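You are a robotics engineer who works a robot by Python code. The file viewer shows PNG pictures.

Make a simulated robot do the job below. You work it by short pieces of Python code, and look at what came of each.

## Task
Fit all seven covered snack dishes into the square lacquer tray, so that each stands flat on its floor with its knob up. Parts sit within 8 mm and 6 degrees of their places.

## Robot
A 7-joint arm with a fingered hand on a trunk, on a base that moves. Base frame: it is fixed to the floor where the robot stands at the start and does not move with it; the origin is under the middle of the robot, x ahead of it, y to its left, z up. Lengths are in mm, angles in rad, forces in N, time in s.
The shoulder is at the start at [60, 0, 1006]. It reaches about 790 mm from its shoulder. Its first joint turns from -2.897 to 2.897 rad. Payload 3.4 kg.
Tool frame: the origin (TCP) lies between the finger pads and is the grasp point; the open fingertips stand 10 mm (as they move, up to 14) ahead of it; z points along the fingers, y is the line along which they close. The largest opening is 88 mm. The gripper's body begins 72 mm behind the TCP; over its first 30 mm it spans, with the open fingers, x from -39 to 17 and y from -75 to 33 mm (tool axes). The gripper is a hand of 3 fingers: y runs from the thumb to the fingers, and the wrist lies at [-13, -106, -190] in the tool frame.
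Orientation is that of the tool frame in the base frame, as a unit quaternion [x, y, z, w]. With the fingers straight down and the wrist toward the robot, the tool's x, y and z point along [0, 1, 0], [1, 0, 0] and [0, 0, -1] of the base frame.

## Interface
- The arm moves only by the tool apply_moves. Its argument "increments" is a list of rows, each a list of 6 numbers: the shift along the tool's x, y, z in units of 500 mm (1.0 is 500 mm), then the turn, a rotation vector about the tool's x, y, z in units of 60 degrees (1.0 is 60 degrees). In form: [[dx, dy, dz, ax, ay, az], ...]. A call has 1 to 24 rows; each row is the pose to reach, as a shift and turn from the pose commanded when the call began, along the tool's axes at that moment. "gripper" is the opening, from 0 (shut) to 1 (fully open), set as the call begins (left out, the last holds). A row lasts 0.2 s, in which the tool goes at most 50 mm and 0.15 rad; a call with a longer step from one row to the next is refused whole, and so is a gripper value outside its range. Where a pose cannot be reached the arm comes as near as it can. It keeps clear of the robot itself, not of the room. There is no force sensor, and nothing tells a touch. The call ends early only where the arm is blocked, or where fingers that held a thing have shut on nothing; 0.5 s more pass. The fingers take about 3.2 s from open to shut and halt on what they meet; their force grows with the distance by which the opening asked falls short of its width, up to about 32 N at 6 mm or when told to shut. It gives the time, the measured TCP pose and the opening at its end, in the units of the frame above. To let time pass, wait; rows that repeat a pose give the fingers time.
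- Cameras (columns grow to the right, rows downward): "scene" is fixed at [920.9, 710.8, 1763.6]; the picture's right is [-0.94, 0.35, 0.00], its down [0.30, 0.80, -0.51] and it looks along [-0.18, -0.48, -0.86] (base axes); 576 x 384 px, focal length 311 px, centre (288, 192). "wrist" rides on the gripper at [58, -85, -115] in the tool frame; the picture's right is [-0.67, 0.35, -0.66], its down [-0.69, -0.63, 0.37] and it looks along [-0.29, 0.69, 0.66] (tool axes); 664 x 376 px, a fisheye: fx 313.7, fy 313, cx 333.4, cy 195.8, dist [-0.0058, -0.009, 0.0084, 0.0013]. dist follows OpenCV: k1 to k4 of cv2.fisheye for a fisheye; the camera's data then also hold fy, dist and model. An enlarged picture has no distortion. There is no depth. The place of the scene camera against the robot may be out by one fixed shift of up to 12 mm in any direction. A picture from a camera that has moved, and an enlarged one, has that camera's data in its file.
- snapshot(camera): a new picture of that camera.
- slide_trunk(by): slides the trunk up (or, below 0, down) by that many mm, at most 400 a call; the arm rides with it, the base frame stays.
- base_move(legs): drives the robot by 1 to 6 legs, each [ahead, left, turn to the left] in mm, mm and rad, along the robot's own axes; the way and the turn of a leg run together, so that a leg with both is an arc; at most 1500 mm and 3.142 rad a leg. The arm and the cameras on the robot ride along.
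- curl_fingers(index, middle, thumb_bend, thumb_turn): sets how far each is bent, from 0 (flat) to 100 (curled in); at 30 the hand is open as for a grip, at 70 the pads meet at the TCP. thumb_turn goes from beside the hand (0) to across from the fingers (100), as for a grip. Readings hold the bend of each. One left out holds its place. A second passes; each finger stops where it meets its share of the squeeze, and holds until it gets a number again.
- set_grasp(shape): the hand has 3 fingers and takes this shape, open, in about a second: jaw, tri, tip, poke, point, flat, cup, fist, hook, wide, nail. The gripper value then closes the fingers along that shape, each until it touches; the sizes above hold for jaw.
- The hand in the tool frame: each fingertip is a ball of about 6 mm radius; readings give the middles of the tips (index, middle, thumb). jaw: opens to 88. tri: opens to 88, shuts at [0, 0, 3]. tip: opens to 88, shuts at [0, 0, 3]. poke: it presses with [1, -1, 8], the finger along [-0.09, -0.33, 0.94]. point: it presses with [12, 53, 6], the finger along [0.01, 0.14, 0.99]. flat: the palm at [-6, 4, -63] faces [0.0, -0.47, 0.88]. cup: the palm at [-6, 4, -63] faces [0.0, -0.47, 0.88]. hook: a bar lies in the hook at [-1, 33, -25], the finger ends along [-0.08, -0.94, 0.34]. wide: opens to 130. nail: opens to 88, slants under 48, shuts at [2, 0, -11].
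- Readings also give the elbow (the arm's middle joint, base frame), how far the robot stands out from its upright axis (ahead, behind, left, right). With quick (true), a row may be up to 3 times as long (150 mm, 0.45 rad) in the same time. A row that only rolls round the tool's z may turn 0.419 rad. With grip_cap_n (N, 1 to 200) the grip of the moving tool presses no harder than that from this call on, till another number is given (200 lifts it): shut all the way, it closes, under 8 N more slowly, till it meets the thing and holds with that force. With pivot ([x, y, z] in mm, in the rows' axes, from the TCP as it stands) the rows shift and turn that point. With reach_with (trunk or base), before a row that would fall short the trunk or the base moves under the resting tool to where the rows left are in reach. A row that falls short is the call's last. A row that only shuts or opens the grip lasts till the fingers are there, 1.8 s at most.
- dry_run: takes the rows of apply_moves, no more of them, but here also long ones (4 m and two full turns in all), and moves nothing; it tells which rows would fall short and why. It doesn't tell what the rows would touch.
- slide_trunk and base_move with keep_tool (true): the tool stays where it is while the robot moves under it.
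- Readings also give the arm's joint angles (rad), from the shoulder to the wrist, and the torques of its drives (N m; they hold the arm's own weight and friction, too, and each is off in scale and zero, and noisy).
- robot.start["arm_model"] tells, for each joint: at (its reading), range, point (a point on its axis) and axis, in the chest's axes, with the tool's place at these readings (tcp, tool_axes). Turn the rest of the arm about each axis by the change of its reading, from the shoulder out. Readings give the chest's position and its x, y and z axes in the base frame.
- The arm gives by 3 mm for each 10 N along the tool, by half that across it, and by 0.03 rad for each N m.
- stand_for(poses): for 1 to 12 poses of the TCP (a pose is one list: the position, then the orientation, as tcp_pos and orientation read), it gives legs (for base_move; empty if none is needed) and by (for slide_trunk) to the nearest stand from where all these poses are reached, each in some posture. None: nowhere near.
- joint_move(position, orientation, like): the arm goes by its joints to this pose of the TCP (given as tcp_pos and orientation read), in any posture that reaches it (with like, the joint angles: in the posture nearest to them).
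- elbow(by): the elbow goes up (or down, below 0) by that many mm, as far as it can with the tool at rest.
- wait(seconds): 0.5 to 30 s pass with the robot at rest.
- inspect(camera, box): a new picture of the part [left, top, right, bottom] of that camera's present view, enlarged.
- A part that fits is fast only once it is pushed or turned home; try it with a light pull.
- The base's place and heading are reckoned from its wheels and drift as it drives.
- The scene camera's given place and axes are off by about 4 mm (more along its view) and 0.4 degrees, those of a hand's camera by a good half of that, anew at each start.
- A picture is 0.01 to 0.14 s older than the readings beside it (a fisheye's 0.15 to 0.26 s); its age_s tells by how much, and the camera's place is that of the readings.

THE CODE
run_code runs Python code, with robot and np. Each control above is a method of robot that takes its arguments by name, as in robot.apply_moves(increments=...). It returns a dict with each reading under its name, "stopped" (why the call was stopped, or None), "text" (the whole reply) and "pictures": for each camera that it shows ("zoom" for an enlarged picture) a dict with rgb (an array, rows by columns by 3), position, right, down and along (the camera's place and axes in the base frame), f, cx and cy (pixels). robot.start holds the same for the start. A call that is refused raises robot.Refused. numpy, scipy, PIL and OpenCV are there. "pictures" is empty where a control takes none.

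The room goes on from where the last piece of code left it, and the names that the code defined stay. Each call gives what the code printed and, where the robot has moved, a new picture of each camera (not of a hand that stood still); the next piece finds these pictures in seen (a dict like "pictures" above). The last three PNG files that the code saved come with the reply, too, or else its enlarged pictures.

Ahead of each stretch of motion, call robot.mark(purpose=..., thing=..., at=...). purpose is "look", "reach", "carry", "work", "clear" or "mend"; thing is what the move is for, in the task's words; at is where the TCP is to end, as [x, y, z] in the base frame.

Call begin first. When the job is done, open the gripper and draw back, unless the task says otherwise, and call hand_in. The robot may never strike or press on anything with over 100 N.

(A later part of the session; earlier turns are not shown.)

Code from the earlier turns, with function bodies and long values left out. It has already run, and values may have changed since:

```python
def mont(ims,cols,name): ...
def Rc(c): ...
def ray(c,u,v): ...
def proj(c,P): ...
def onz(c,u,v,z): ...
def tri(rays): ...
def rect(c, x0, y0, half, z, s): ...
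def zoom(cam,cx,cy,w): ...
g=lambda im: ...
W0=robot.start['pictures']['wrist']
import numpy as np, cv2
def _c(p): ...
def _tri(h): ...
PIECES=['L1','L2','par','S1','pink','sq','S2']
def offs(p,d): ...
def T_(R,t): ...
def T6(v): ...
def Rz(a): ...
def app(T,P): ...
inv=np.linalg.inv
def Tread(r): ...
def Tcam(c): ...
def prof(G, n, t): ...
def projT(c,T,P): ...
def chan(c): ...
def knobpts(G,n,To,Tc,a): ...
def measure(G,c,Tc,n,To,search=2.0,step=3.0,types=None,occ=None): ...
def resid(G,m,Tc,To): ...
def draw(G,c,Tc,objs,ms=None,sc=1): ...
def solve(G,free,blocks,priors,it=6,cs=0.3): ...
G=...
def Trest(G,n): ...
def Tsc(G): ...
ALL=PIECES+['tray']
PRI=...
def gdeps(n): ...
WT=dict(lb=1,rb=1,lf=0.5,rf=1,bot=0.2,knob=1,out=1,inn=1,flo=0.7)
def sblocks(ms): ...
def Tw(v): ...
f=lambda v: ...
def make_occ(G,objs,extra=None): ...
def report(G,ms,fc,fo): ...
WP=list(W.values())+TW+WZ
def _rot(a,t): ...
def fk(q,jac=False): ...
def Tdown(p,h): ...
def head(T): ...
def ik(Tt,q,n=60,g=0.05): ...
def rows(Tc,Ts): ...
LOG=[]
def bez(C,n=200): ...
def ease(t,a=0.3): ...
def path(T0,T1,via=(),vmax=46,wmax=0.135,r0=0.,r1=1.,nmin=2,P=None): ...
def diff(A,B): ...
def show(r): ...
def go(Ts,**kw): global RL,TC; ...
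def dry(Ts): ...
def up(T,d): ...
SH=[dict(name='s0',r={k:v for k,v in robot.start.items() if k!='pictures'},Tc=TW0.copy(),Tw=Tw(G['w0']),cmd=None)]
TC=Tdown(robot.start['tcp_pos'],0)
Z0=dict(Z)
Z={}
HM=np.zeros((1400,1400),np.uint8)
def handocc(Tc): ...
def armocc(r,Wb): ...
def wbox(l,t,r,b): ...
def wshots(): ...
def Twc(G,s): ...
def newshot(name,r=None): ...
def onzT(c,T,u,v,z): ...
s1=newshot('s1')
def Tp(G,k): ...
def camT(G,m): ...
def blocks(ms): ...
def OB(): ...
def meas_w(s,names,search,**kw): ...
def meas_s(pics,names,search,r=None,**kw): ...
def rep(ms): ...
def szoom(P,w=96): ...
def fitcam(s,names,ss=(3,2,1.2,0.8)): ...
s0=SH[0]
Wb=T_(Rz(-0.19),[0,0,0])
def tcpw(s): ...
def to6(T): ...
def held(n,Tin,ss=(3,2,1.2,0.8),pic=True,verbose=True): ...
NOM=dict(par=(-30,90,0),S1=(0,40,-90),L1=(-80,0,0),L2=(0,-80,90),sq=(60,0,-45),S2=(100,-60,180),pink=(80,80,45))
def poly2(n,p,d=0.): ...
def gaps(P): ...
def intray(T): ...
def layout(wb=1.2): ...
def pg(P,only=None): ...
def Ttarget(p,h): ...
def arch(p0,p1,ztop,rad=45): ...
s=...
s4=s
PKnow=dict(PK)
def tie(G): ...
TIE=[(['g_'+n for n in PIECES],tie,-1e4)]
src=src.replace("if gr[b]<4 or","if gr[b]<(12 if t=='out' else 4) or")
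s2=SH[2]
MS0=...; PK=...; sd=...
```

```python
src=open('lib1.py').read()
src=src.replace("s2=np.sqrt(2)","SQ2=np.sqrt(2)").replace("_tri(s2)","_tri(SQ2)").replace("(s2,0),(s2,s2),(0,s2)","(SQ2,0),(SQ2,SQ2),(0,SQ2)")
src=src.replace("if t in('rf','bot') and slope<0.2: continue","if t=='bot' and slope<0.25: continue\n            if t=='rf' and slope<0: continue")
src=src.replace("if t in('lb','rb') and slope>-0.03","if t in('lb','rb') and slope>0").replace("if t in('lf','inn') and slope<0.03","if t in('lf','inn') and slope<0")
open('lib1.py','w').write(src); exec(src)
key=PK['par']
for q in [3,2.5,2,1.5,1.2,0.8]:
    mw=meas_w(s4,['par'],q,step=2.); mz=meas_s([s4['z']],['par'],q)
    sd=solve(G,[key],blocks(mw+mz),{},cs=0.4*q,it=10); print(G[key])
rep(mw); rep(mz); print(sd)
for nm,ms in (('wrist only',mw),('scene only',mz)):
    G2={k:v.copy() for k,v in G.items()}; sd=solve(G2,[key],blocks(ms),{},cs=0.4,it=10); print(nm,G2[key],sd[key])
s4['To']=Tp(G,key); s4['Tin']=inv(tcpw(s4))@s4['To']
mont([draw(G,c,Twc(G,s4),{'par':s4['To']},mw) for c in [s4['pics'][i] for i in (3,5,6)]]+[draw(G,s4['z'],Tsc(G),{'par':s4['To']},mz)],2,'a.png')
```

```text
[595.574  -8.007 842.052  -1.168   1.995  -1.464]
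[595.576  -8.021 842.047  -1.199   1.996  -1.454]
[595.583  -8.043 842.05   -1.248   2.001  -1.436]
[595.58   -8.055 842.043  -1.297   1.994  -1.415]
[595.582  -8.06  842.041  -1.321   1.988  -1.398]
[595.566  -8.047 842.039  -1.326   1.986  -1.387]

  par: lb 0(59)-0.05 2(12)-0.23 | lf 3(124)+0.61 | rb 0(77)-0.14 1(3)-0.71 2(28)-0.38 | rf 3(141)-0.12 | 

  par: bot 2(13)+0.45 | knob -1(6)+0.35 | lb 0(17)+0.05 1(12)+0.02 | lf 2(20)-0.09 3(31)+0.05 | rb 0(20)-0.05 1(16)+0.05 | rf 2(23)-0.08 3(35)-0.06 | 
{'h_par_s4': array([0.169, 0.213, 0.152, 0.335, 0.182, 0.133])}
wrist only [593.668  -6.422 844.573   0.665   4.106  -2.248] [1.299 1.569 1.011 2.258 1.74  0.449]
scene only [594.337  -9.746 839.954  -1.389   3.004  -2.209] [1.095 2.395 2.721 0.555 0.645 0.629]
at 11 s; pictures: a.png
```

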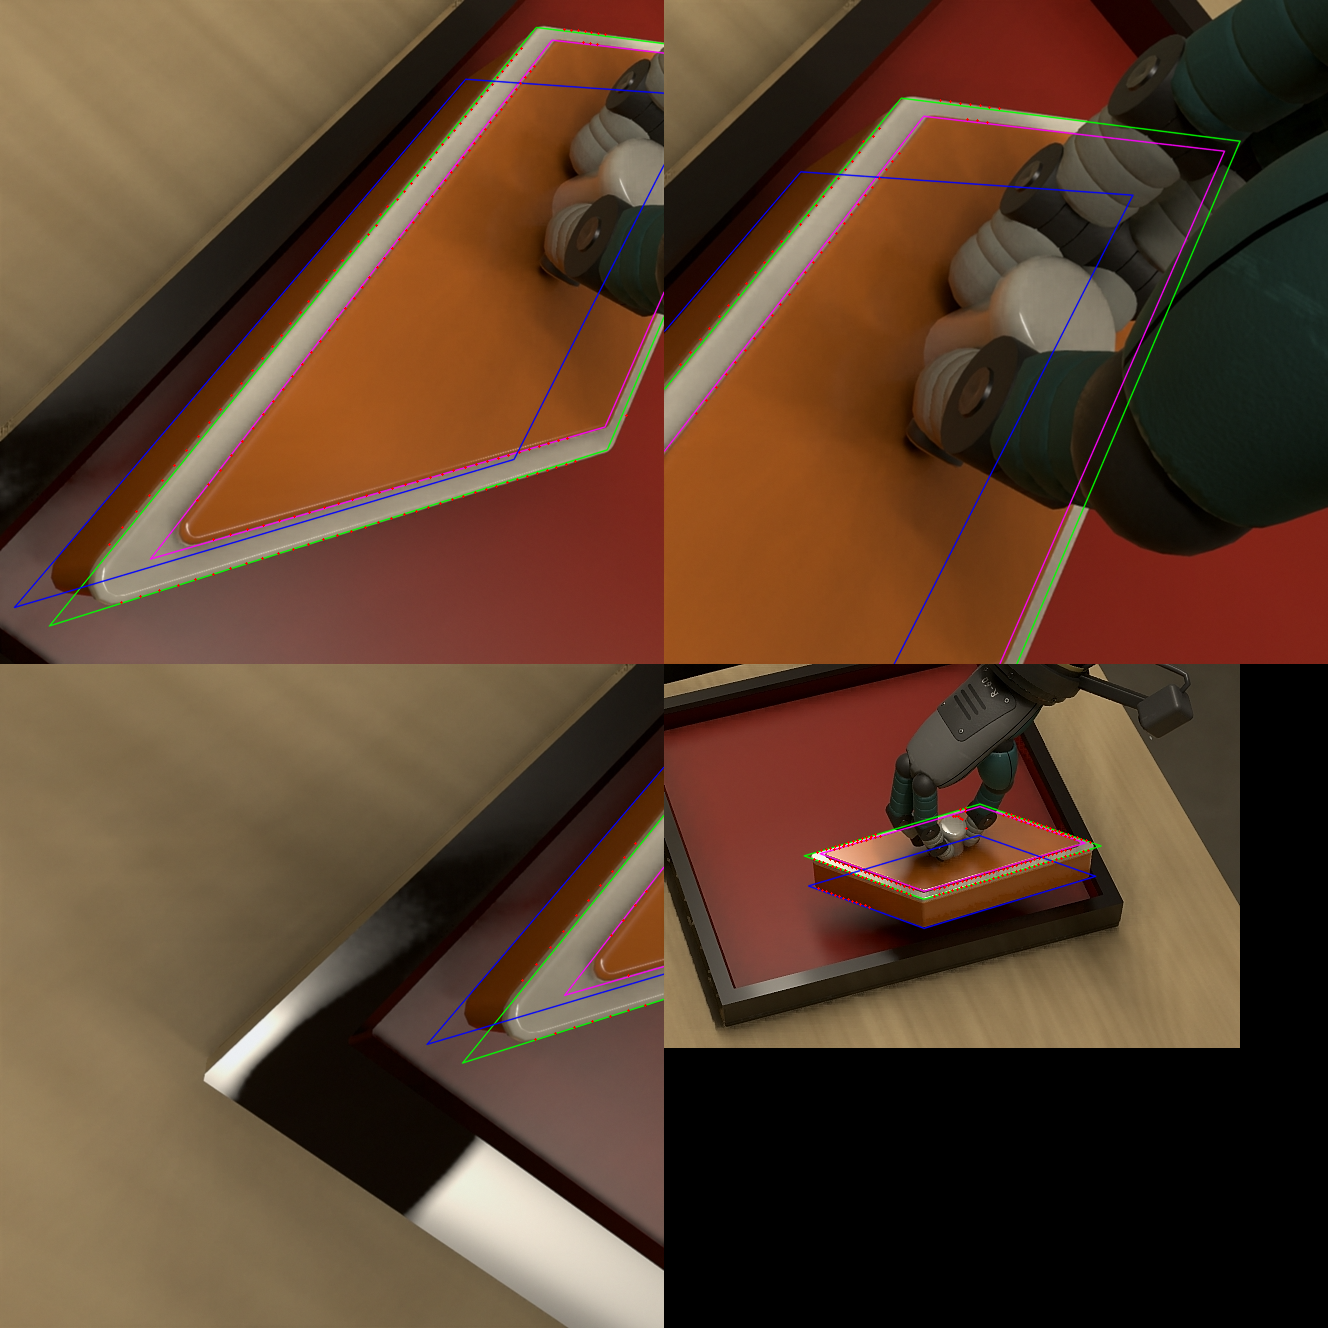

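```python
a=wbox(270,180,340,250); b=wbox(150,310,216,376); c=wbox(290,290,360,360); d=wbox(150,186,340,376)
print(np.abs(d['rgb'].astype(float)-s4['pics'][3]['rgb']).mean(), cv2.phaseCorrelate(d['rgb'][...,2].astype(np.float32),s4['pics'][3]['rgb'][...,2].astype(np.float32)))
print([ (p['position'],p['age_s']) for p in s4['pics']], d['position'])
sx=dict(s4,pics=[a,b,c,d]); mw=meas_w(sx,['par'],1.2,step=2.); rep(mw)
mont([draw(G,x,Twc(G,s4),{'par':s4['To']},mw) for x in [a,b,c]]+[np.clip(128+3*(d['rgb'].astype(float)-s4['pics'][3]['rgb']),0,255).astype(np.uint8)],2,'a.png')
```

```text
2.0685800430638217 ((0.5023800105706187, 0.5025375865272963), 0.9738278838734568)
[(array([515.1,  43.3, 994.9]), 0.226), (array([515.1,  43.3, 994.9]), 0.226), (array([515.1,  43.3, 994.9]), 0.226), (array([515.1,  43.3, 994.9]), 0.226), (array([515.1,  43.3, 994.9]), 0.226), (array([515.1,  43.3, 994.9]), 0.226), (array([515.1,  43.3, 994.9]), 0.226), (array([515.1,  43.3, 994.9]), 0.226), (array([515.1,  43.3, 994.9]), 0.226), (array([515.1,  43.3, 994.9]), 0.226)] [515.1  43.3 994.9]

  par: lb 0(38)+0.03 2(6)-0.25 | lf 3(69)+0.60 | rb 0(51)-0.09 1(2)-0.67 2(14)-0.38 | rf 3(75)-0.49 |
at 11 s; pictures: a.png
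```

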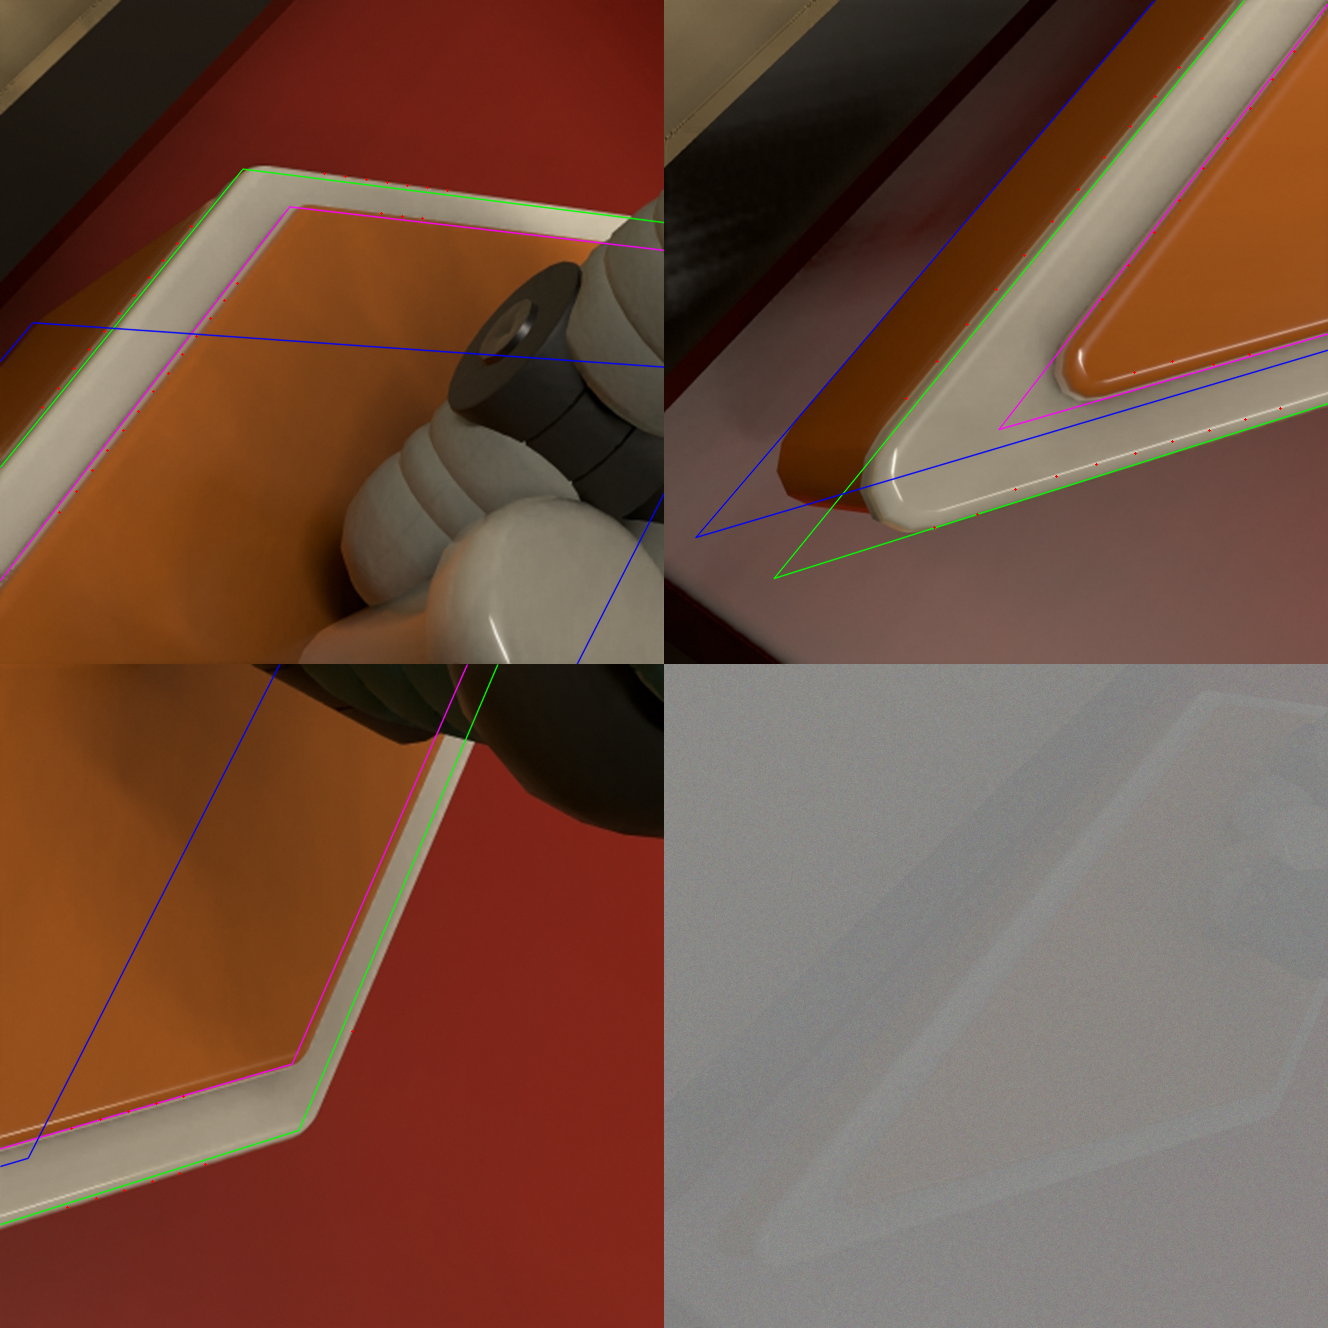

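```python
src=open('lib1.py').read()
src=src.replace("""            if t in('lb','lf'): sig=pr.min(1)
            elif t in('rb','rf','knob'): sig=-pr.min(1)""","""            if t in('lb','lf','rf'):
                sig=pr@CHR[n]
                if t!='rf': sig=-sig+0.15*pr.min(1)
            elif t in('rb','knob'): sig=-pr.min(1)""")
src=src.replace("gaussian_filter1d(sig,2.5,order=1)*4","gaussian_filter1d(sig,max(2.5,0.6*k[j]),order=1)*4*max(1,0.24*k[j])")
src+='''
_w=np.array([182,170,148.]); _w/=np.linalg.norm(_w)
def _ch(c):
    c=np.array(c,float); c-=_w*(c@_w); return c/np.linalg.norm(c)
CHR=dict(par=_ch([170,85,25]),L1=_ch([70,130,110]),L2=_ch([70,130,110]),S1=_ch([175,135,25]),S2=_ch([175,135,25]),pink=_ch([165,95,95]),sq=_ch([55,70,110]))
'''
open('lib1.py','w').write(src); exec(src)
HC=np.array([(300,238),(318,216),(338,192),(356,174),(390,152),(420,137),(472,144),(523,174),(560,208),(590,182),(900,120),(900,900),(480,900),(494,376),(492,342),(466,308),(453,279),(425,294),(388,309),(362,314),(342,305),(322,301),(297,286),(294,262)],np.float32)
HM2=np.zeros((1400,1400),np.uint8); cv2.fillPoly(HM2,[(HC+300).astype(np.int32)],1)
def handocc(Tc,closed=False):
    c=dict(W0); c.update(position=Tc[:3,3],right=Tc[:3,0],down=Tc[:3,1],along=Tc[:3,2])
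    def f(Pw,cam):
        uv=np.clip(proj(c,Pw)+300,0,1399).astype(int); return (HM2 if closed else HM)[uv[:,1],uv[:,0]]>0
    return f
def meas_w(s,names,search,**kw):
    Tc=Twc(G,s); ob=OB(); oc=make_occ(G,ob,handocc(Tc,s['r']['grip_width']<15)); out=[]
    for c in s['pics']:
        for n in names:
            if c['f']/np.linalg.norm(ob[n][:3,3]-Tc[:3,3])<0.55: continue
            for m in measure(G,c,Tc,n,ob[n],search=search,occ=oc,**kw): m['s']=s; m['pk']=PK[n]; out.append(m)
    return out
s4['pics']+=[a,c]
for q in [2,1.5,1.2,1]:
    PK={n:'p_'+n for n in ALL}; PK['par']='p_par0'
    MS0=[m for n in ALL for m in meas_s([Z0[n]],[n],q,r=s0['r'])]; s0['ms']=meas_w(s0,ALL,q)
    PK['par']='p_par'; MS0+=meas_s([Z['par']],['par'],q,r=s1['r'])
    for s_ in (s1,s2): s_['ms']=meas_w(s_,ALL,q)
    PK=dict(PKnow); s4['ms']=meas_w(s4,ALL,q); s4['mz']=meas_s([s4['z']],['par'],q)
    sd=solve(G,['w_s0','w_s1','w_s2','w_s4',PK['par'],'sc','zt','pg','tg','kg','p_par0']+['p_'+n for n in ALL]+['g_'+n for n in PIECES],blocks(MS0+s0['ms']+s1['ms']+s2['ms']+s4['ms']+s4['mz'])+TIE,PRI,cs=0.25*q)
for k in sd: print(k,G[k],sd[k])
rep(MS0); rep(s0['ms']); rep(s2['ms']); rep(s4['ms']); rep(s4['mz'])
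for s_ in SH:
    print(s_['name'],'world-camdata',diff(Twc(G,s_),s_['Tc']), None if s_['cmd'] is None else diff(inv(Wb)@tcpw(s_),s_['cmd']))
```

```text
w_s0 [-7.011 10.16   7.245 -0.026 -0.13  -0.201] [1.475 2.084 1.513 0.04  0.036 0.032]
w_s1 [ 0.361  1.542 -0.232  0.161 -0.022 -0.097] [1.203 1.393 1.819 0.03  0.032 0.03 ]
w_s2 [ 1.526  0.348 -0.471  0.207 -0.119  0.242] [1.08  1.403 1.913 0.028 0.036 0.025]
w_s4 [ 0.573  2.142  0.714 -0.048 -0.085  0.112] [1.101 1.616 1.846 0.037 0.039 0.036]
h_par_s4 [595.721  -7.582 841.835  -1.5     2.132  -1.429] [0.939 1.744 2.195 0.372 0.194 0.158]
sc [ 0.314 -0.39 ] [0.034 0.038]
zt [805.162] [2.275]
pg [-4.744 -0.795  2.402 -5.026  1.525 -1.244  5.88  -1.29 ] [0.094 0.1   0.168 0.108 0.209 0.094 0.192 0.308]
tg [13.311 25.978  3.012  1.271  8.137] [0.316 0.36  0.323 0.285 0.358]
kg [ 6.274  2.445 19.997] [0.329 0.35  0.281]
p_par0 [552.321 178.761  42.174] [1.013 1.308 0.064]
p_L1 [793.839 160.183  78.818] [0.679 1.347 0.051]
p_L2 [ 742.472  464.137 -139.12 ] [0.732 0.765 0.063]
p_par [621.281 161.102  42.56 ] [0.897 1.353 0.087]
p_S1 [507.825 355.233 -71.881] [1.103 0.945 0.147]
p_pink [956.569 -87.633 168.72 ] [0.636 1.921 0.083]
p_sq [926.482 469.637  -1.091] [0.623 0.743 0.179]
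p_S2 [942.534 597.106 179.579] [0.627 0.59  0.143]
p_tray [621.698 -99.81   -3.126] [0.901 1.94  0.029]
g_L1 [-0.    32.106] [0.01  0.382]
g_L2 [ 0.001 32.105] [0.01  0.382]
g_par [-0.    32.106] [0.01  0.382]
g_S1 [-0.    32.106] [0.01  0.382]
g_pink [-0.001 32.105] [0.01  0.382]
g_sq [-0.001 32.106] [0.01  0.382]
g_S2 [ 0.001 32.106] [0.01  0.382]

  L1: bot 0(35)+0.12 2(2)-0.08 | knob -1(17)+0.04 | lb 1(62)-0.01 | lf 0(47)-0.00 2(47)+0.01 | rb 1(75)+0.02 | 
  L2: bot 1(2)+0.01 | knob -1(7)+0.94 | lb 0(36)-0.15 2(47)-0.10 | lf 1(68)-0.07 | rb 0(51)+0.02 2(51)+0.14 | 
  S1: knob -1(17)+0.03 | lb 2(16)-0.02 | lf 0(18)-0.11 1(28)-0.13 | rb 2(23)-0.01 | rf 0(23)+0.32 1(34)+0.09 | 
  S2: knob -1(17)-0.10 | lb 0(19)-0.05 1(28)-0.00 | lf 2(18)-0.19 | rb 0(23)+0.03 1(35)-0.08 | rf 2(23)-0.07 | 
  par: bot 2(42)+0.33 | knob -1(34)+0.03 | lb 0(37)-0.01 1(62)-0.03 | lf 2(38)-0.19 3(56)-0.06 | rb 0(40)+0.02 1(70)+0.07 | rf 2(32)+0.09 3(60)+0.05 | 
  pink: bot 2(25)+0.52 | knob -1(17)+0.06 | lb 0(30)+0.05 1(45)-0.02 | lf 2(30)-0.17 | rb 0(35)+0.01 1(51)+0.05 | rf 2(34)+0.13 | 
  sq: knob -1(17)-0.30 | lb 0(21)+0.10 1(21)+0.16 3(21)+0.06 | lf 2(21)+0.08 | rb 0(24)-0.02 1(24)-0.09 3(24)-0.02 | 
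  tray: cb 1(74)+0.03 | flo 0(77)+0.02 3(75)-0.03 | inn 2(78)-0.00 | out 0(85)-0.03 1(7)-0.05 3(85)-0.00 | 

  L1: bot 1(102)-0.21 | knob -1(17)-0.12 | lb 0(62)+0.09 | lf 1(101)+0.58 | rb 0(68)-0.15 | rf 1(110)-0.04 | 
  S1: bot 2(3)-0.08 | knob -1(2)+0.34 | lb 1(5)+0.12 | lf 0(18)+0.10 2(6)-0.24 | rb 1(7)-0.18 | rf 0(23)-0.12 2(9)-0.55 | 
  par: bot 0(54)-0.27 | knob -1(51)-0.01 | lb 2(42)-0.09 3(93)+0.03 | lf 0(57)+0.69 1(67)+0.06 | rb 2(46)-0.09 3(104)-0.04 | rf 0(69)-0.01 1(70)-0.00 | 
  pink: bot 0(67)-0.16 2(46)-0.44 | knob -1(34)+0.03 | lf 0(60)-0.29 2(60)-0.04 | rf 0(68)+0.06 2(66)+0.02 | 
  tray: flo 0(32)+0.13 1(122)+0.04 2(189)+0.04 | out 0(68)-0.02 1(134)-0.06 2(227)-0.02 | 

  L2: bot 0(56)-0.51 2(40)-0.23 | knob -1(17)-0.00 | lf 0(37)-0.06 2(24)+0.95 | rf 0(54)-0.00 2(26)-0.23 | 
  S1: bot 0(17)-0.12 2(1)-0.42 | knob -1(17)+0.03 | lf 0(18)+0.27 2(18)+0.06 | rf 0(8)+0.07 2(19)+0.11 | 
  S2: bot 0(13)+0.46 | knob -1(16)-0.08 | lb 2(19)+0.12 | lf 0(18)-0.04 | rb 2(23)+0.02 | rf 0(23)-0.78 | 
  par: lb 0(40)+0.08 2(9)+0.06 | lf 3(77)+0.05 | rb 0(46)-0.04 1(5)+0.03 2(15)+0.00 | rf 3(83)+0.03 | 
  sq: bot 0(23)+0.73 | knob -1(16)-0.02 | lf 0(21)+0.81 3(21)+0.42 | rf 0(23)+0.11 3(23)-0.05 | 
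  tray: flo 1(21)-0.08 | inn 2(33)-0.04 | out 1(27)+0.06 | 

  L1: bot 1(103)-0.65 | knob -1(34)+0.17 | lf 0(85)+0.21 1(136)+0.56 | rf 1(87)-0.10 | 
  par: lb 0(45)-0.05 1(25)-0.28 2(32)+0.01 | lf 3(92)+0.38 | rb 0(54)-0.12 1(28)-0.36 2(37)-0.09 | rf 3(101)-0.12 | 
  pink: bot 2(88)+0.05 | knob -1(34)-0.07 | lf 0(4)-0.17 2(60)-0.20 | rf 2(63)+0.17 | 
  tray: cb 2(228)-0.09 | flo 0(156)+0.01 1(64)-0.06 3(83)-0.04 | out 0(26)+0.44 1(53)+0.02 2(222)-0.04 3(33)+0.08 | 

  par: bot 2(13)+0.33 | knob -1(6)+0.27 | lb 0(17)+0.09 1(12)+0.05 | lf 2(19)-0.21 3(31)-0.18 | rb 0(20)+0.03 1(17)+0.12 | rf 2(20)+0.07 3(35)+0.06 | 
s0 world-camdata [-7.011 10.16   7.245 -0.026 -0.13  -0.201] None
s1 world-camdata [-8.056  9.045  6.428  0.061 -0.164 -0.22 ] [ 0.261  1.038 -1.586  0.033 -0.308 -0.052]
s2 world-camdata [-5.739  8.066  6.902  0.115 -0.096 -0.066] [ 2.953  0.529 -0.202  0.034  0.071  0.151]
s3 world-camdata [-6.242  8.361  7.551  0.142 -0.052 -0.229] [ 1.648  0.009  0.469 -0.054  0.094 -0.035]
s4 world-camdata [-6.276  9.421  8.165 -0.086 -0.105 -0.319] [ 1.507  1.498  1.753 -0.213  0.073  0.149]
at 11 s; pictures: none, as the robot has not moved
```

```python
src=open('lib1.py').read()
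src=src.replace("""            if t in('lb','lf','rf'):
                sig=pr@CHR[n]
                if t!='rf': sig=-sig+0.15*pr.min(1)""","""            if t in('lb','lf'): sig=pr.min(1)-0.3*(pr@CHR[n])
            elif t=='rf': sig=pr@CHR[n]""")
open('lib1.py','w').write(src); exec(src); WT.update(rf=0.3,lf=0.4,bot=0.1)
for q in [1.5,1]:
    PK={n:'p_'+n for n in ALL}; PK['par']='p_par0'
    MS0=[m for n in ALL for m in meas_s([Z0[n]],[n],q,r=s0['r'])]; s0['ms']=meas_w(s0,ALL,q)
    PK['par']='p_par'; MS0+=meas_s([Z['par']],['par'],q,r=s1['r'])
    for s_ in (s1,s2): s_['ms']=meas_w(s_,ALL,q)
    PK=dict(PKnow); s4['ms']=meas_w(s4,ALL,q); s4['mz']=meas_s([s4['z']],['par'],q)
    sd=solve(G,['w_s0','w_s1','w_s2','w_s4',PK['par'],'sc','zt','pg','tg','kg','p_par0']+['p_'+n for n in ALL]+['g_'+n for n in PIECES],blocks(MS0+s0['ms']+s1['ms']+s2['ms']+s4['ms']+s4['mz'])+TIE,PRI,cs=0.25*q)
for k in [PK['par'],'sc','zt','pg','tg','p_tray','g_par']: print(k,G[k],sd[k])
rep(s4['ms']); rep(s4['mz'])
s=s4; s['To']=Tp(G,PK['par']); s['Tin']=inv(tcpw(s))@s['To']
INS=0.7; LAY=layout(wb=1.0); print({n:(LAY[n]-NOM[n]).round(2) for n in LAY}); pg(LAY)
def cmdfor(s,p,h): return inv(Wb)@Ttarget(p,h)@inv(s['To'])@Wb@s['cmd']
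def hgt(s): return s['To'][2,3]-G['zt'][0]-G['tg'][4]
def status(s,n):
    p=intray(s['To']); d=p-LAY[n]; d[2]=(d[2]+180)%360-180
    print('off target',d.round(2),'height',round(hgt(s),2),'tilt',to6(s['To'])[3:5]); pg({**LAY,n:p},n)
status(s,'par')
p=LAY['par']+[0.3,-0.6,0]
Ts=[cmdfor(s,p,h) for h in (26,22,17,11,6,4)]
if dry(Ts):
    r=go(Ts); s=held('par',s['Tin']); status(s,'par')
```

```text
h_par_s4 [596.222  -6.616 842.701  -1.536   2.108  -1.328] [1.025 1.945 2.364 0.426 0.205 0.19 ]
sc [ 0.327 -0.383] [0.038 0.04 ]
zt [806.14] [2.445]
pg [-4.72  -0.849  2.387 -4.955  1.858 -1.257  5.868 -1.388] [0.1   0.107 0.168 0.118 0.208 0.126 0.222 0.402]
tg [13.137 26.08   2.787  1.119  8.251] [0.342 0.461 0.357 0.309 0.459]
p_tray [621.967 -98.494  -3.121] [0.989 2.15  0.03 ]
g_par [-0.001 32.208] [0.01 0.48]

  L1: bot 1(105)-0.51 | knob -1(34)+0.09 | lf 0(86)+0.11 1(135)-0.06 | rf 1(88)+0.03 | 
  par: lb 0(45)+0.00 1(25)-0.14 2(32)+0.04 | lf 3(91)+0.32 | rb 0(54)-0.10 1(28)-0.25 2(37)-0.11 | rf 3(101)-0.28 | 
  pink: bot 2(88)+0.06 | knob -1(34)-0.05 | lf 0(4)+0.02 2(60)-0.02 | rf 2(64)+0.09 | 
  tray: cb 2(228)-0.09 | flo 0(156)+0.03 1(65)-0.03 3(83)-0.06 | out 0(26)+0.42 1(53)+0.00 2(222)-0.05 3(33)+0.05 | 

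  par: bot 2(13)+0.49 | knob -1(9)+0.10 | lb 0(17)+0.06 1(13)+0.07 | lf 2(19)+0.07 3(31)-0.07 | rb 0(20)+0.01 1(17)+0.15 | rf 2(20)+0.20 3(35)-0.04 | 
{'L1': array([-0.96, -0.61, -0.  ]), 'L2': array([-0.46, -0.96, -0.01]), 'par': array([-0.93,  0.76,  0.06]), 'S1': array([-0.49,  0.1 ,  0.04]), 'pink': array([0.62, 0.62, 0.01]), 'sq': array([ 0.24, -0.32,  0.01]), 'S2': array([ 0.73, -0.99,  0.  ])}
  gaps: L1|L2 2.0,2.0; L1|par 2.4,2.3; L1|S1 2.3,2.2; L1|tray 0.9,0.9; L2|sq 2.4,2.3; L2|S2 2.2,2.2; L2|tray 0.9,0.9; par|S1 2.1,2.1; par|pink 2.3,2.4; par|tray 1.0,1.1; S1|sq 2.2,2.2; pink|sq 2.3,2.3; pink|tray 1.2,1.2; pink|tray 1.2,1.2; sq|S2 2.2,2.2; S2|tray 1.1,1.1;
off target [ 0.22 -0.42  1.73] height 28.31 tilt [-1.536  2.108]
  gaps: L1|par 2.1,-0.3; par|S1 0.9,4.3; par|pink -0.0,2.4; par|tray 0.6,4.1;
6 every row is in reach
t 12.5 stopped None tcp [599.6, -14.1, 853.5] read-cmd [-0.11 -0.35 -0.87 -0.25 -0.03  0.15] grip 4.6 tips [[6.8, 5.0, 3.2], [-9.1, 7.6, 3.2], [-0.4, -11.6, 1.1]]
   q [0.133, 0.555, 0.066, 1.702, 0.218, 0.213, -0.291] tau [-0.54, -16.69, 0.67, -3.83, 0.24, -0.75, 0.01] chest [0.7, -0.1, 1004.5] elbow [223.9, -24.1, 1210.6]
cam corr [ 1.301  2.9    0.63  -0.11  -0.061  0.106] sd [0.174 0.151 0.221 0.035 0.039 0.032]

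  L1: bot 1(111)-0.28 | knob -1(34)+0.02 | lf 0(73)+0.13 1(137)+0.03 | rf 1(107)+0.11 | 
  par: lb 0(58)+0.06 1(23)+0.22 2(30)+0.11 | lf 3(120)+0.07 | rb 0(70)-0.00 1(28)+0.08 2(47)-0.06 | rf 3(129)-0.38 | 
  pink: bot 0(3)+0.02 2(34)+0.24 | knob -1(16)+0.11 | lf 0(21)-0.03 2(30)-0.05 | rf 0(16)+0.14 2(33)+0.02 | 
  tray: cb 2(120)-0.04 3(51)-0.03 | flo 0(102)-0.04 1(27)-0.06 | out 1(36)+0.02 2(182)-0.01 3(16)+0.08 | 

  par: bot 2(1)+0.49 | knob -1(9)+0.13 | lb 0(16)+0.06 1(16)+0.00 | lf 2(19)-0.03 3(31)-0.02 | rb 0(19)-0.06 1(19)-0.07 | rf 2(9)+0.16 3(35)+0.05 | 
dish [595.838  -6.892 816.672   0.363   0.366   0.663] sd [0.17 0.22 0.17 0.34 0.18 0.15]
act-cmd [ 1.407  2.45   0.011 -0.351 -0.088  0.257] knob in tool [-3.571  1.503  3.872] change in hand [ 0.082 -0.098 -1.1    0.606  0.674 -3.587]
off target [-0.15 -0.72  3.73] height 2.28 tilt [0.363 0.366]
  gaps: L1|par 1.5,-3.6; par|S1 -0.3,7.0; par|pink -2.5,2.6; par|tray -0.1,7.3;
at 13 s; pictures: scene, wrist, a.png
```

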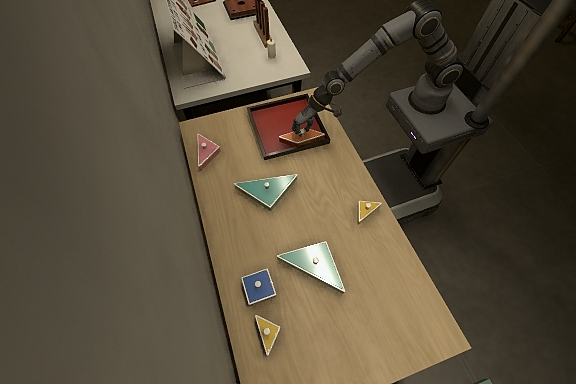

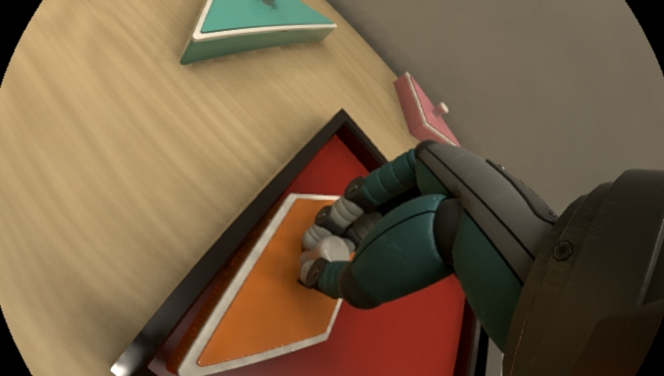

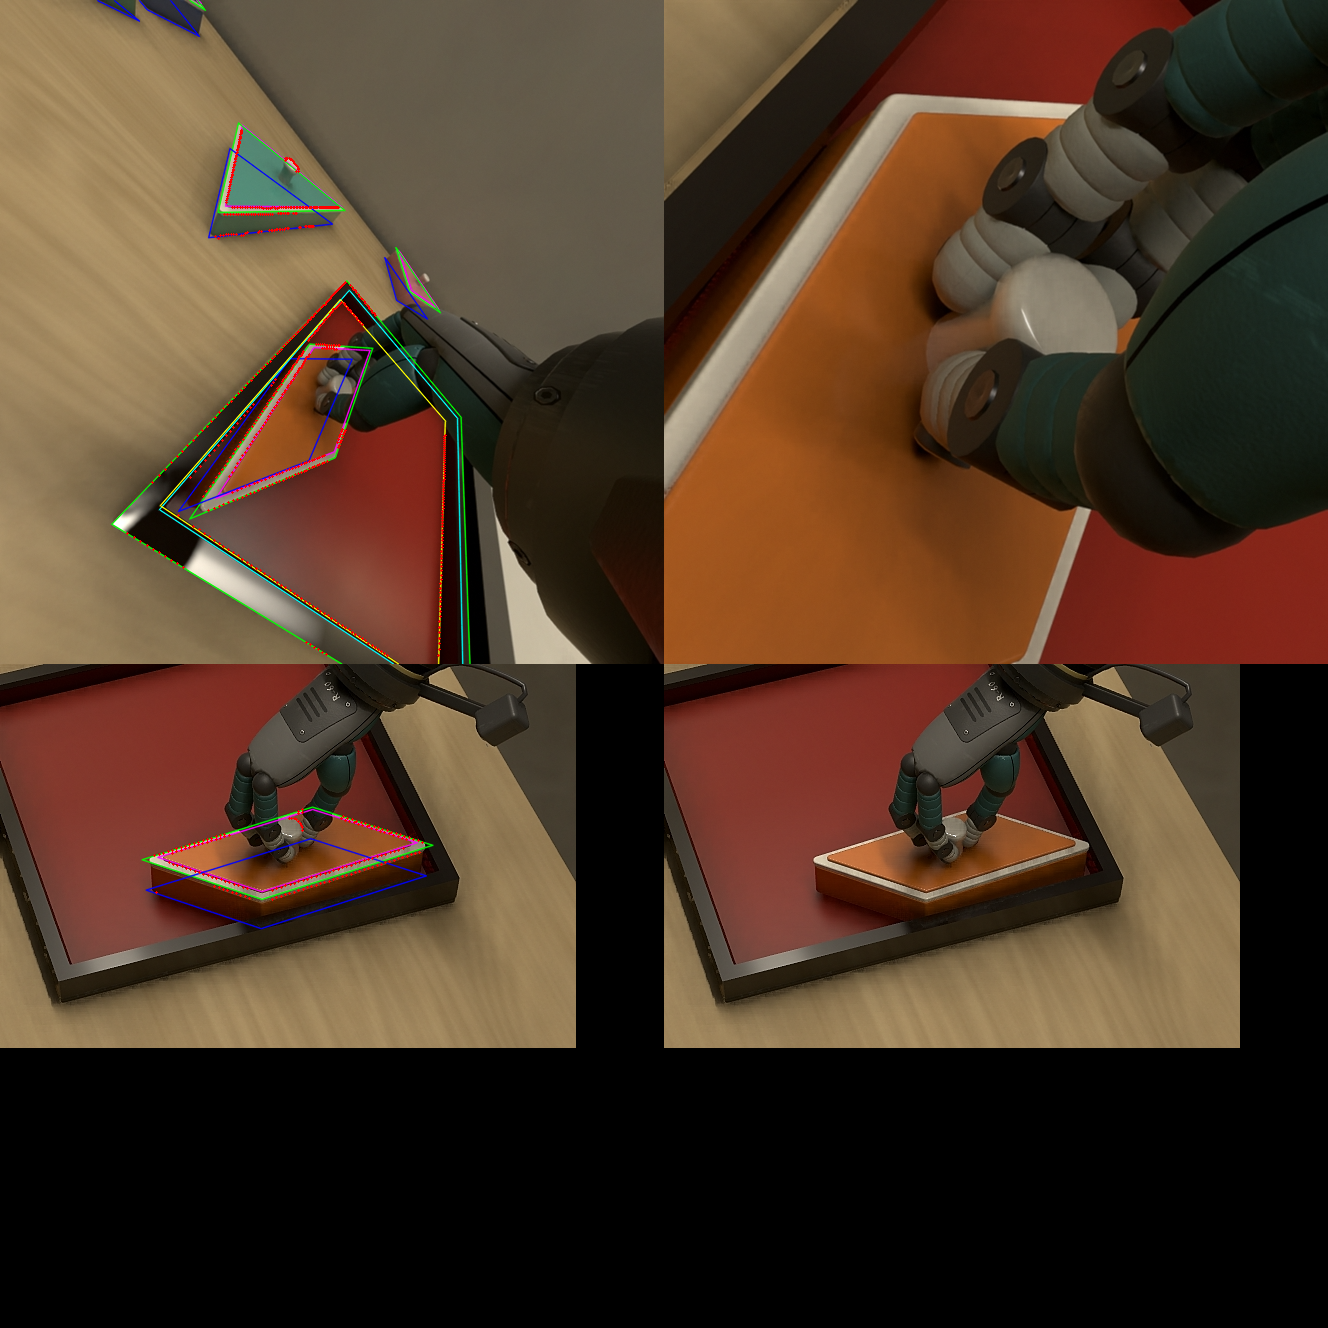

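```python
r=robot.snapshot(camera='wrist'); print(r['text']); print([k for k in r])
s5=s
s=held('par',s['Tin'],verbose=False,pic=False); status(s,'par')
mont([x['pics'][5]['rgb'][100:560,180:560] for x in (SH[3],s4,s5,s)],4,'a.png')
for T,r in LOG: print(r['t'],r['bend'],r['grip_width'],r['fingertips'])
```

```text
taken
['stopped', 'text', 'taken', 'pictures']
cam corr [ 1.297  2.892  0.636 -0.108 -0.06   0.107] sd [0.175 0.15  0.222 0.035 0.039 0.032]
dish [595.843  -6.894 816.671   0.362   0.36    0.672] sd [0.17 0.22 0.17 0.34 0.18 0.15]
act-cmd [ 1.405  2.449  0.016 -0.35  -0.087  0.259] knob in tool [-3.572  1.506  3.878] change in hand [-0.003  0.009  0.006 -0.007 -0.002 -0.008]
off target [-0.15 -0.72  3.73] height 2.28 tilt [0.362 0.36 ]
  gaps: L1|par 1.5,-3.6; par|S1 -0.3,7.0; par|pink -2.5,2.6; par|tray -0.1,7.3;
4.2 [53.0, 54.0, 54.0, 100.0] 36.0 [[4.9, 23.1, 3.7], [-9.3, 24.8, 2.5], [0.2, -25.4, 2.7]]
6.2 [53.0, 54.0, 54.0, 100.0] 36.0 [[4.9, 23.1, 3.7], [-9.3, 24.8, 2.5], [0.2, -25.4, 2.7]]
7.9 [67.0, 68.0, 64.0, 100.0] 6.9 [[5.4, 9.5, 3.7], [-8.6, 7.2, 4.0], [0.4, -14.2, 2.3]]
10.8 [69.0, 69.0, 65.0, 100.0] 4.8 [[4.1, 8.1, 3.0], [-9.1, 7.6, 3.2], [-0.7, -10.8, 2.9]]
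12.5 [70.0, 69.0, 65.0, 100.0] 4.6 [[6.8, 5.0, 3.2], [-9.1, 7.6, 3.2], [-0.4, -11.6, 1.1]]
at 13 s; pictures: a.png
```

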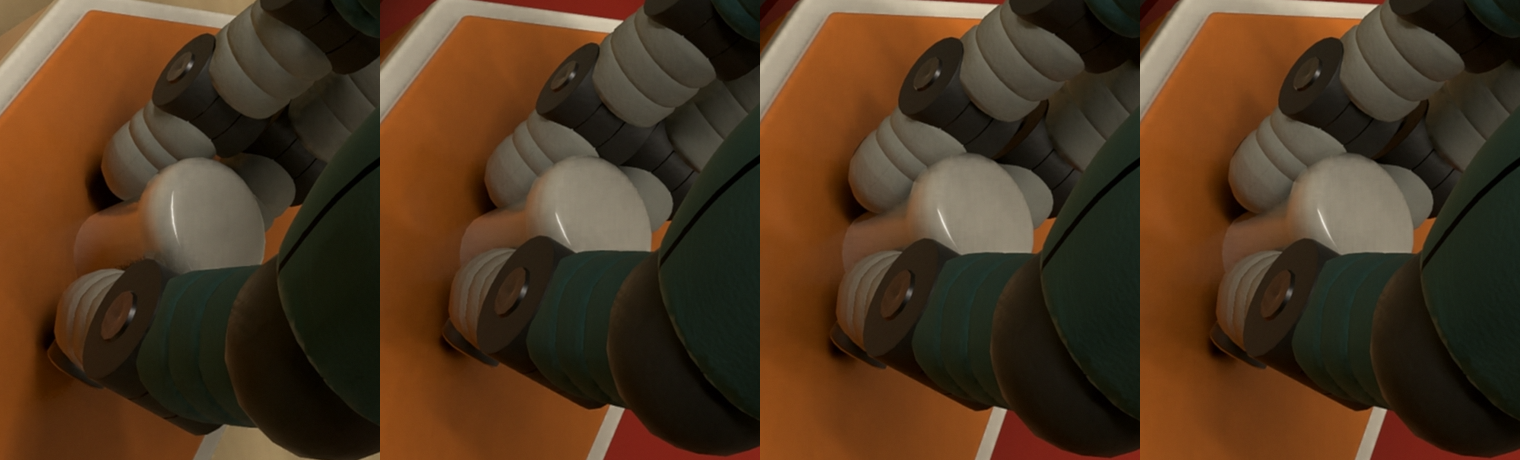

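```python
p=LAY['par']+[0,0,0]
T1=cmdfor(s,p,1.2); T2=cmdfor(s,p,-0.4)
Ts=path(TC,T1,nmin=2)+[T2]
r=go(Ts); s=held('par',s['Tin'],verbose=False); status(s,'par')
```

```text
t 13.6 stopped None tcp [599.8, -13.7, 850.5] read-cmd [ 0.12 -1.15 -1.16  0.03 -0.13  0.06] grip 4.8 tips [[6.8, 5.0, 3.2], [-9.0, 8.0, 3.2], [0.0, -9.2, 1.1]]
   q [0.017, 0.553, -0.049, 1.717, 0.208, 0.183, -0.182] tau [-0.48, -15.37, -0.64, -3.24, 0.08, -0.64, -0.01] chest [0.6, 0.0, 1004.5] elbow [227.1, -4.8, 1208.6]
cam corr [ 1.426  3.99   1.487 -0.121 -0.031  0.132] sd [0.166 0.145 0.209 0.035 0.036 0.031]
dish [596.712  -5.261 814.396   0.278  -0.111  -3.242] sd [0.17 0.24 0.18 0.34 0.18 0.14]
act-cmd [ 1.713  2.697  0.551 -0.074 -0.151  0.215] knob in tool [-3.192  1.926  4.026] change in hand [ 0.377  0.435  0.149 -0.024 -0.01   0.137]
off target [ 0.63  0.96 -0.18] height 0.01 tilt [ 0.278 -0.111]
  gaps: L1|par 3.5,3.7; par|S1 3.1,2.8; par|pink 1.4,1.3; par|tray 0.2,-0.1;
at 14 s; pictures: scene, wrist, a.png
```

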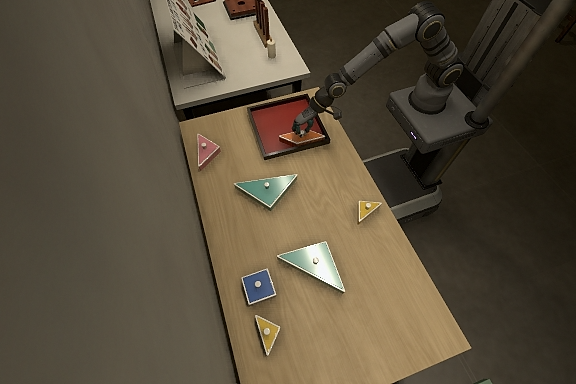

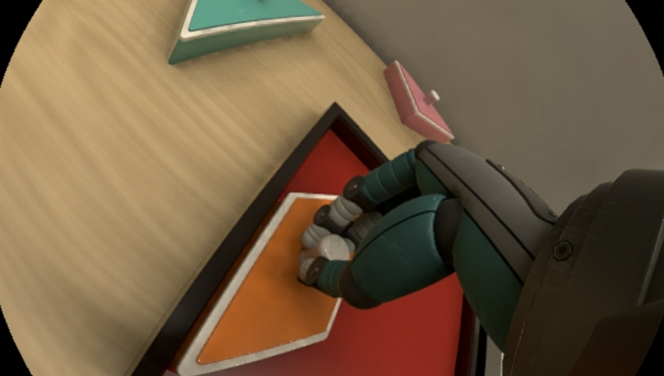

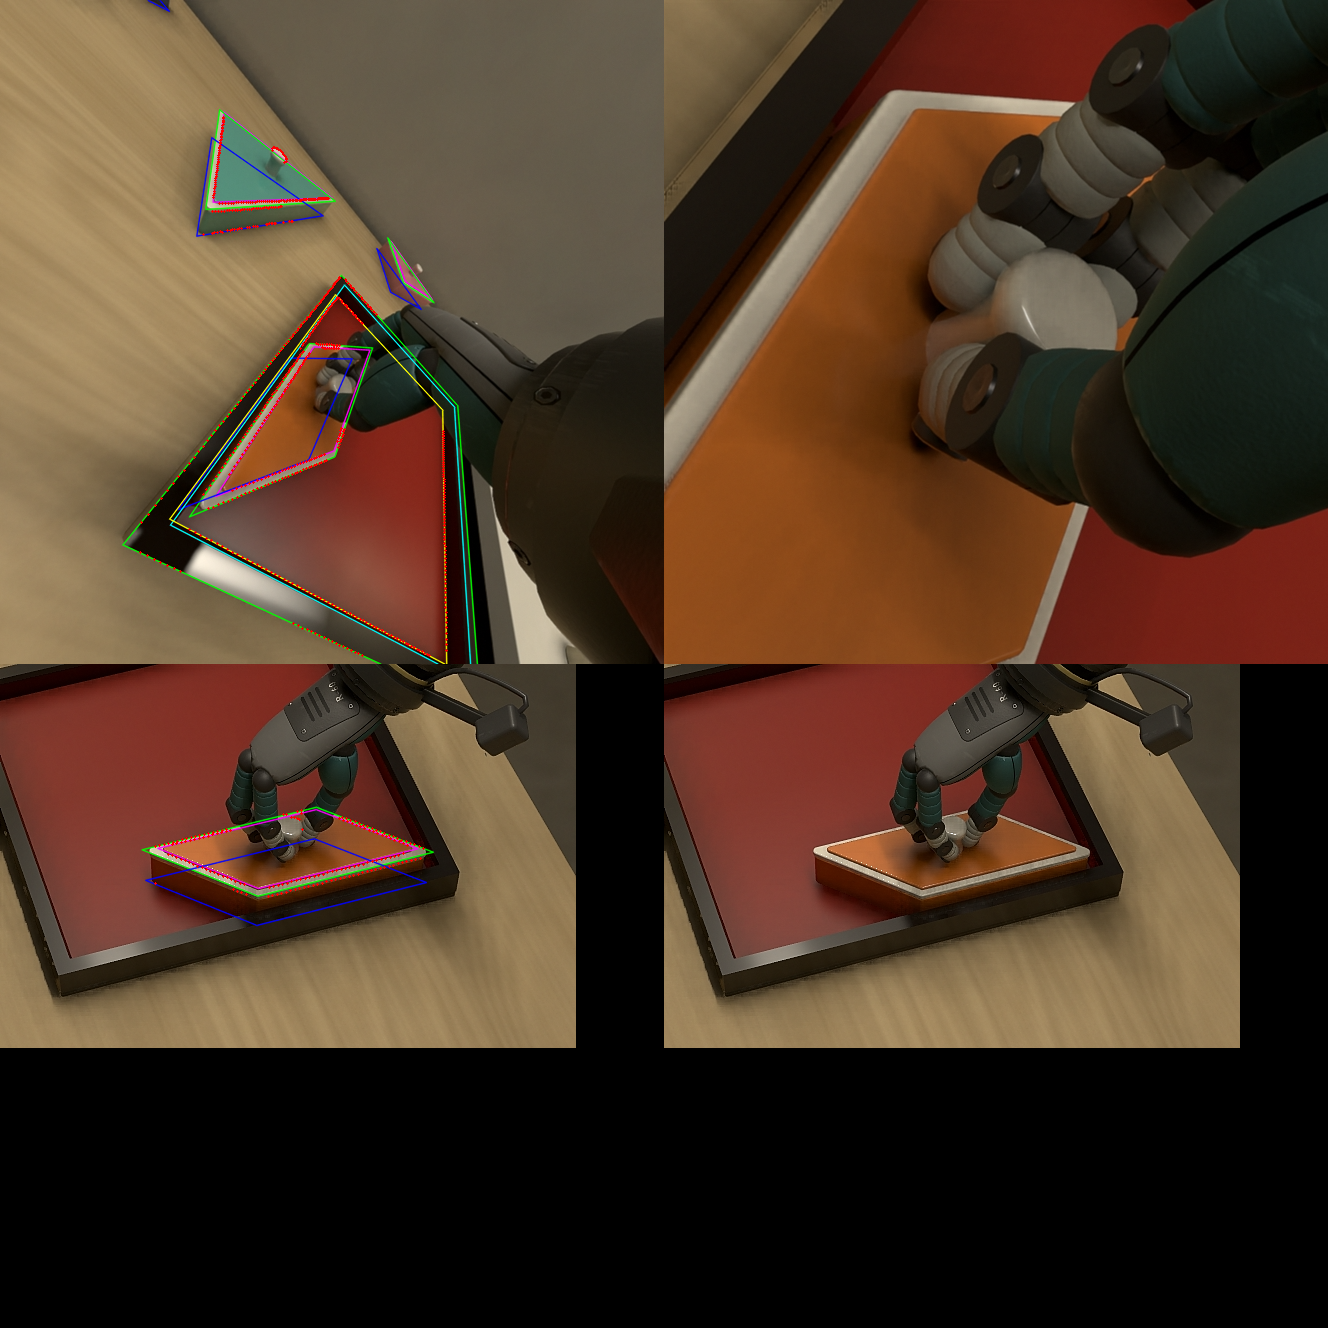

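```python
def rest(n,p0=None,pic=True):
    """dish n stands in the tray: fit it, the other placed dishes and the tray"""
    s=newshot('s%d'%len(SH)); SH.append(s); wk='w_'+s['name']
    if n is not None:
        G['f_'+n]=to6(Tp(G,PK[n]))[[0,1,5]]; PK[n]='f_'+n
    fitcam(s,[m for m in ALL if m!=n],ss=(3,2,1.2))
    pl=[m for m in PIECES if PK[m].startswith('f_')]; old={m:G[PK[m]].copy() for m in pl+['tray']}
    s['z']=szoom(Tp(G,PK['tray'])[:3,3]+[0,0,28],102)
    for q in (3,2,1.2,0.8):
        mw=meas_w(s,ALL,q); mz=meas_s([s['z']],pl+['tray'],q)
        sd=solve(G,[wk]+[PK[m] for m in pl+['tray']],blocks(mw+mz),{wk:(np.zeros(6),[3,3,3,.5,.5,.5]),**{PK[m]:(old[m],2.) for m in old}},cs=0.25*q)
    s['ms']=mw; s['mz']=mz
    print('tray moved',G[PK['tray']]-old['tray'],'act-cmd',diff(inv(Wb)@tcpw(s),TC))
    P={m:intray(Tp(G,PK[m])) for m in pl}
    for m in pl:
        d=P[m]-NOM[m]; d[2]=(d[2]+180)%360-180; print(m,'from nominal',d.round(2),'moved',(G[PK[m]]-old[m]).round(2),'sd',sd[PK[m]].round(2))
    pg(P)
    if pic: mont([draw(G,s['pics'][0],Twc(G,s),OB(),mw),s['pics'][5]['rgb'],draw(G,s['z'],Tsc(G),OB(),mz),s['z']['rgb']],2,'a.png')
    return s
robot.mark(purpose='clear',thing='orange parallelogram snack dish',at=(TC[:3,3]+[0,0,35]).tolist())
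r=go([TC],gripper=0.38)
s=rest('par'); rep(s['ms']); rep(s['mz'])
print('knob in tool',app(inv(tcpw(s))@Tp(G,'f_par'),np.array([[0,0,42.]])))
```

```text
t 15.6 stopped None tcp [599.4, -13.8, 850.9] read-cmd [-0.28 -1.25 -0.76 -0.05  0.12  0.06] grip 34.8 tips [[5.2, 22.5, 3.5], [-9.0, 23.4, 2.8], [0.4, -24.4, 3.2]]
   q [0.016, 0.552, -0.049, 1.716, 0.208, 0.188, -0.182] tau [-0.29, -14.79, -0.1, -3.05, 0.11, -0.46, -0.05] chest [0.4, 0.0, 1004.5] elbow [227.1, -4.8, 1208.6]
cam corr [ 0.967  3.863  0.958 -0.103 -0.224  0.092] sd [0.165 0.159 0.211 0.035 0.036 0.032]
tray moved [-0.043  0.026 -0.002] act-cmd [ 1.166  2.548  0.667 -0.143 -0.105  0.158]
par from nominal [-0.45  1.11 -0.49] moved [-0.23 -0.58 -0.37] sd [0.17 0.11 0.11]
  gaps: par|tray 0.9,-0.0;

  L1: bot 1(106)-0.24 | knob -1(21)+0.03 | lf 0(67)+0.03 1(132)+0.03 | rf 1(105)+0.12 | 
  par: lb 0(40)+0.13 2(12)+0.24 | lf 3(81)+0.09 | rb 0(46)+0.03 2(15)+0.11 | rf 3(87)-0.47 | 
  pink: bot 0(17)+0.15 2(34)+0.23 | knob -1(17)+0.10 | lf 0(30)-0.05 2(30)-0.07 | rf 0(34)+0.13 2(34)+0.02 | 
  tray: cb 2(89)-0.06 3(66)-0.04 | flo 0(102)-0.02 1(30)-0.03 | out 1(40)+0.04 2(181)-0.01 3(27)+0.04 | 

  par: bot 2(1)+0.45 | knob -1(13)+0.17 | lb 0(14)+0.04 1(14)+0.10 | lf 2(19)-0.02 3(31)+0.00 | rb 0(17)-0.08 1(19)-0.02 | rf 2(8)+0.86 3(35)+0.11 | 
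  tray: cb 1(74)-0.00 | flo 0(72)+0.04 3(17)-0.05 | inn 2(78)+0.00 | out 0(83)-0.01 1(7)-0.06 3(40)+0.01 | 
knob in tool [[-3.389  2.339  4.165]]
at 16 s; pictures: scene, wrist, a.png
```

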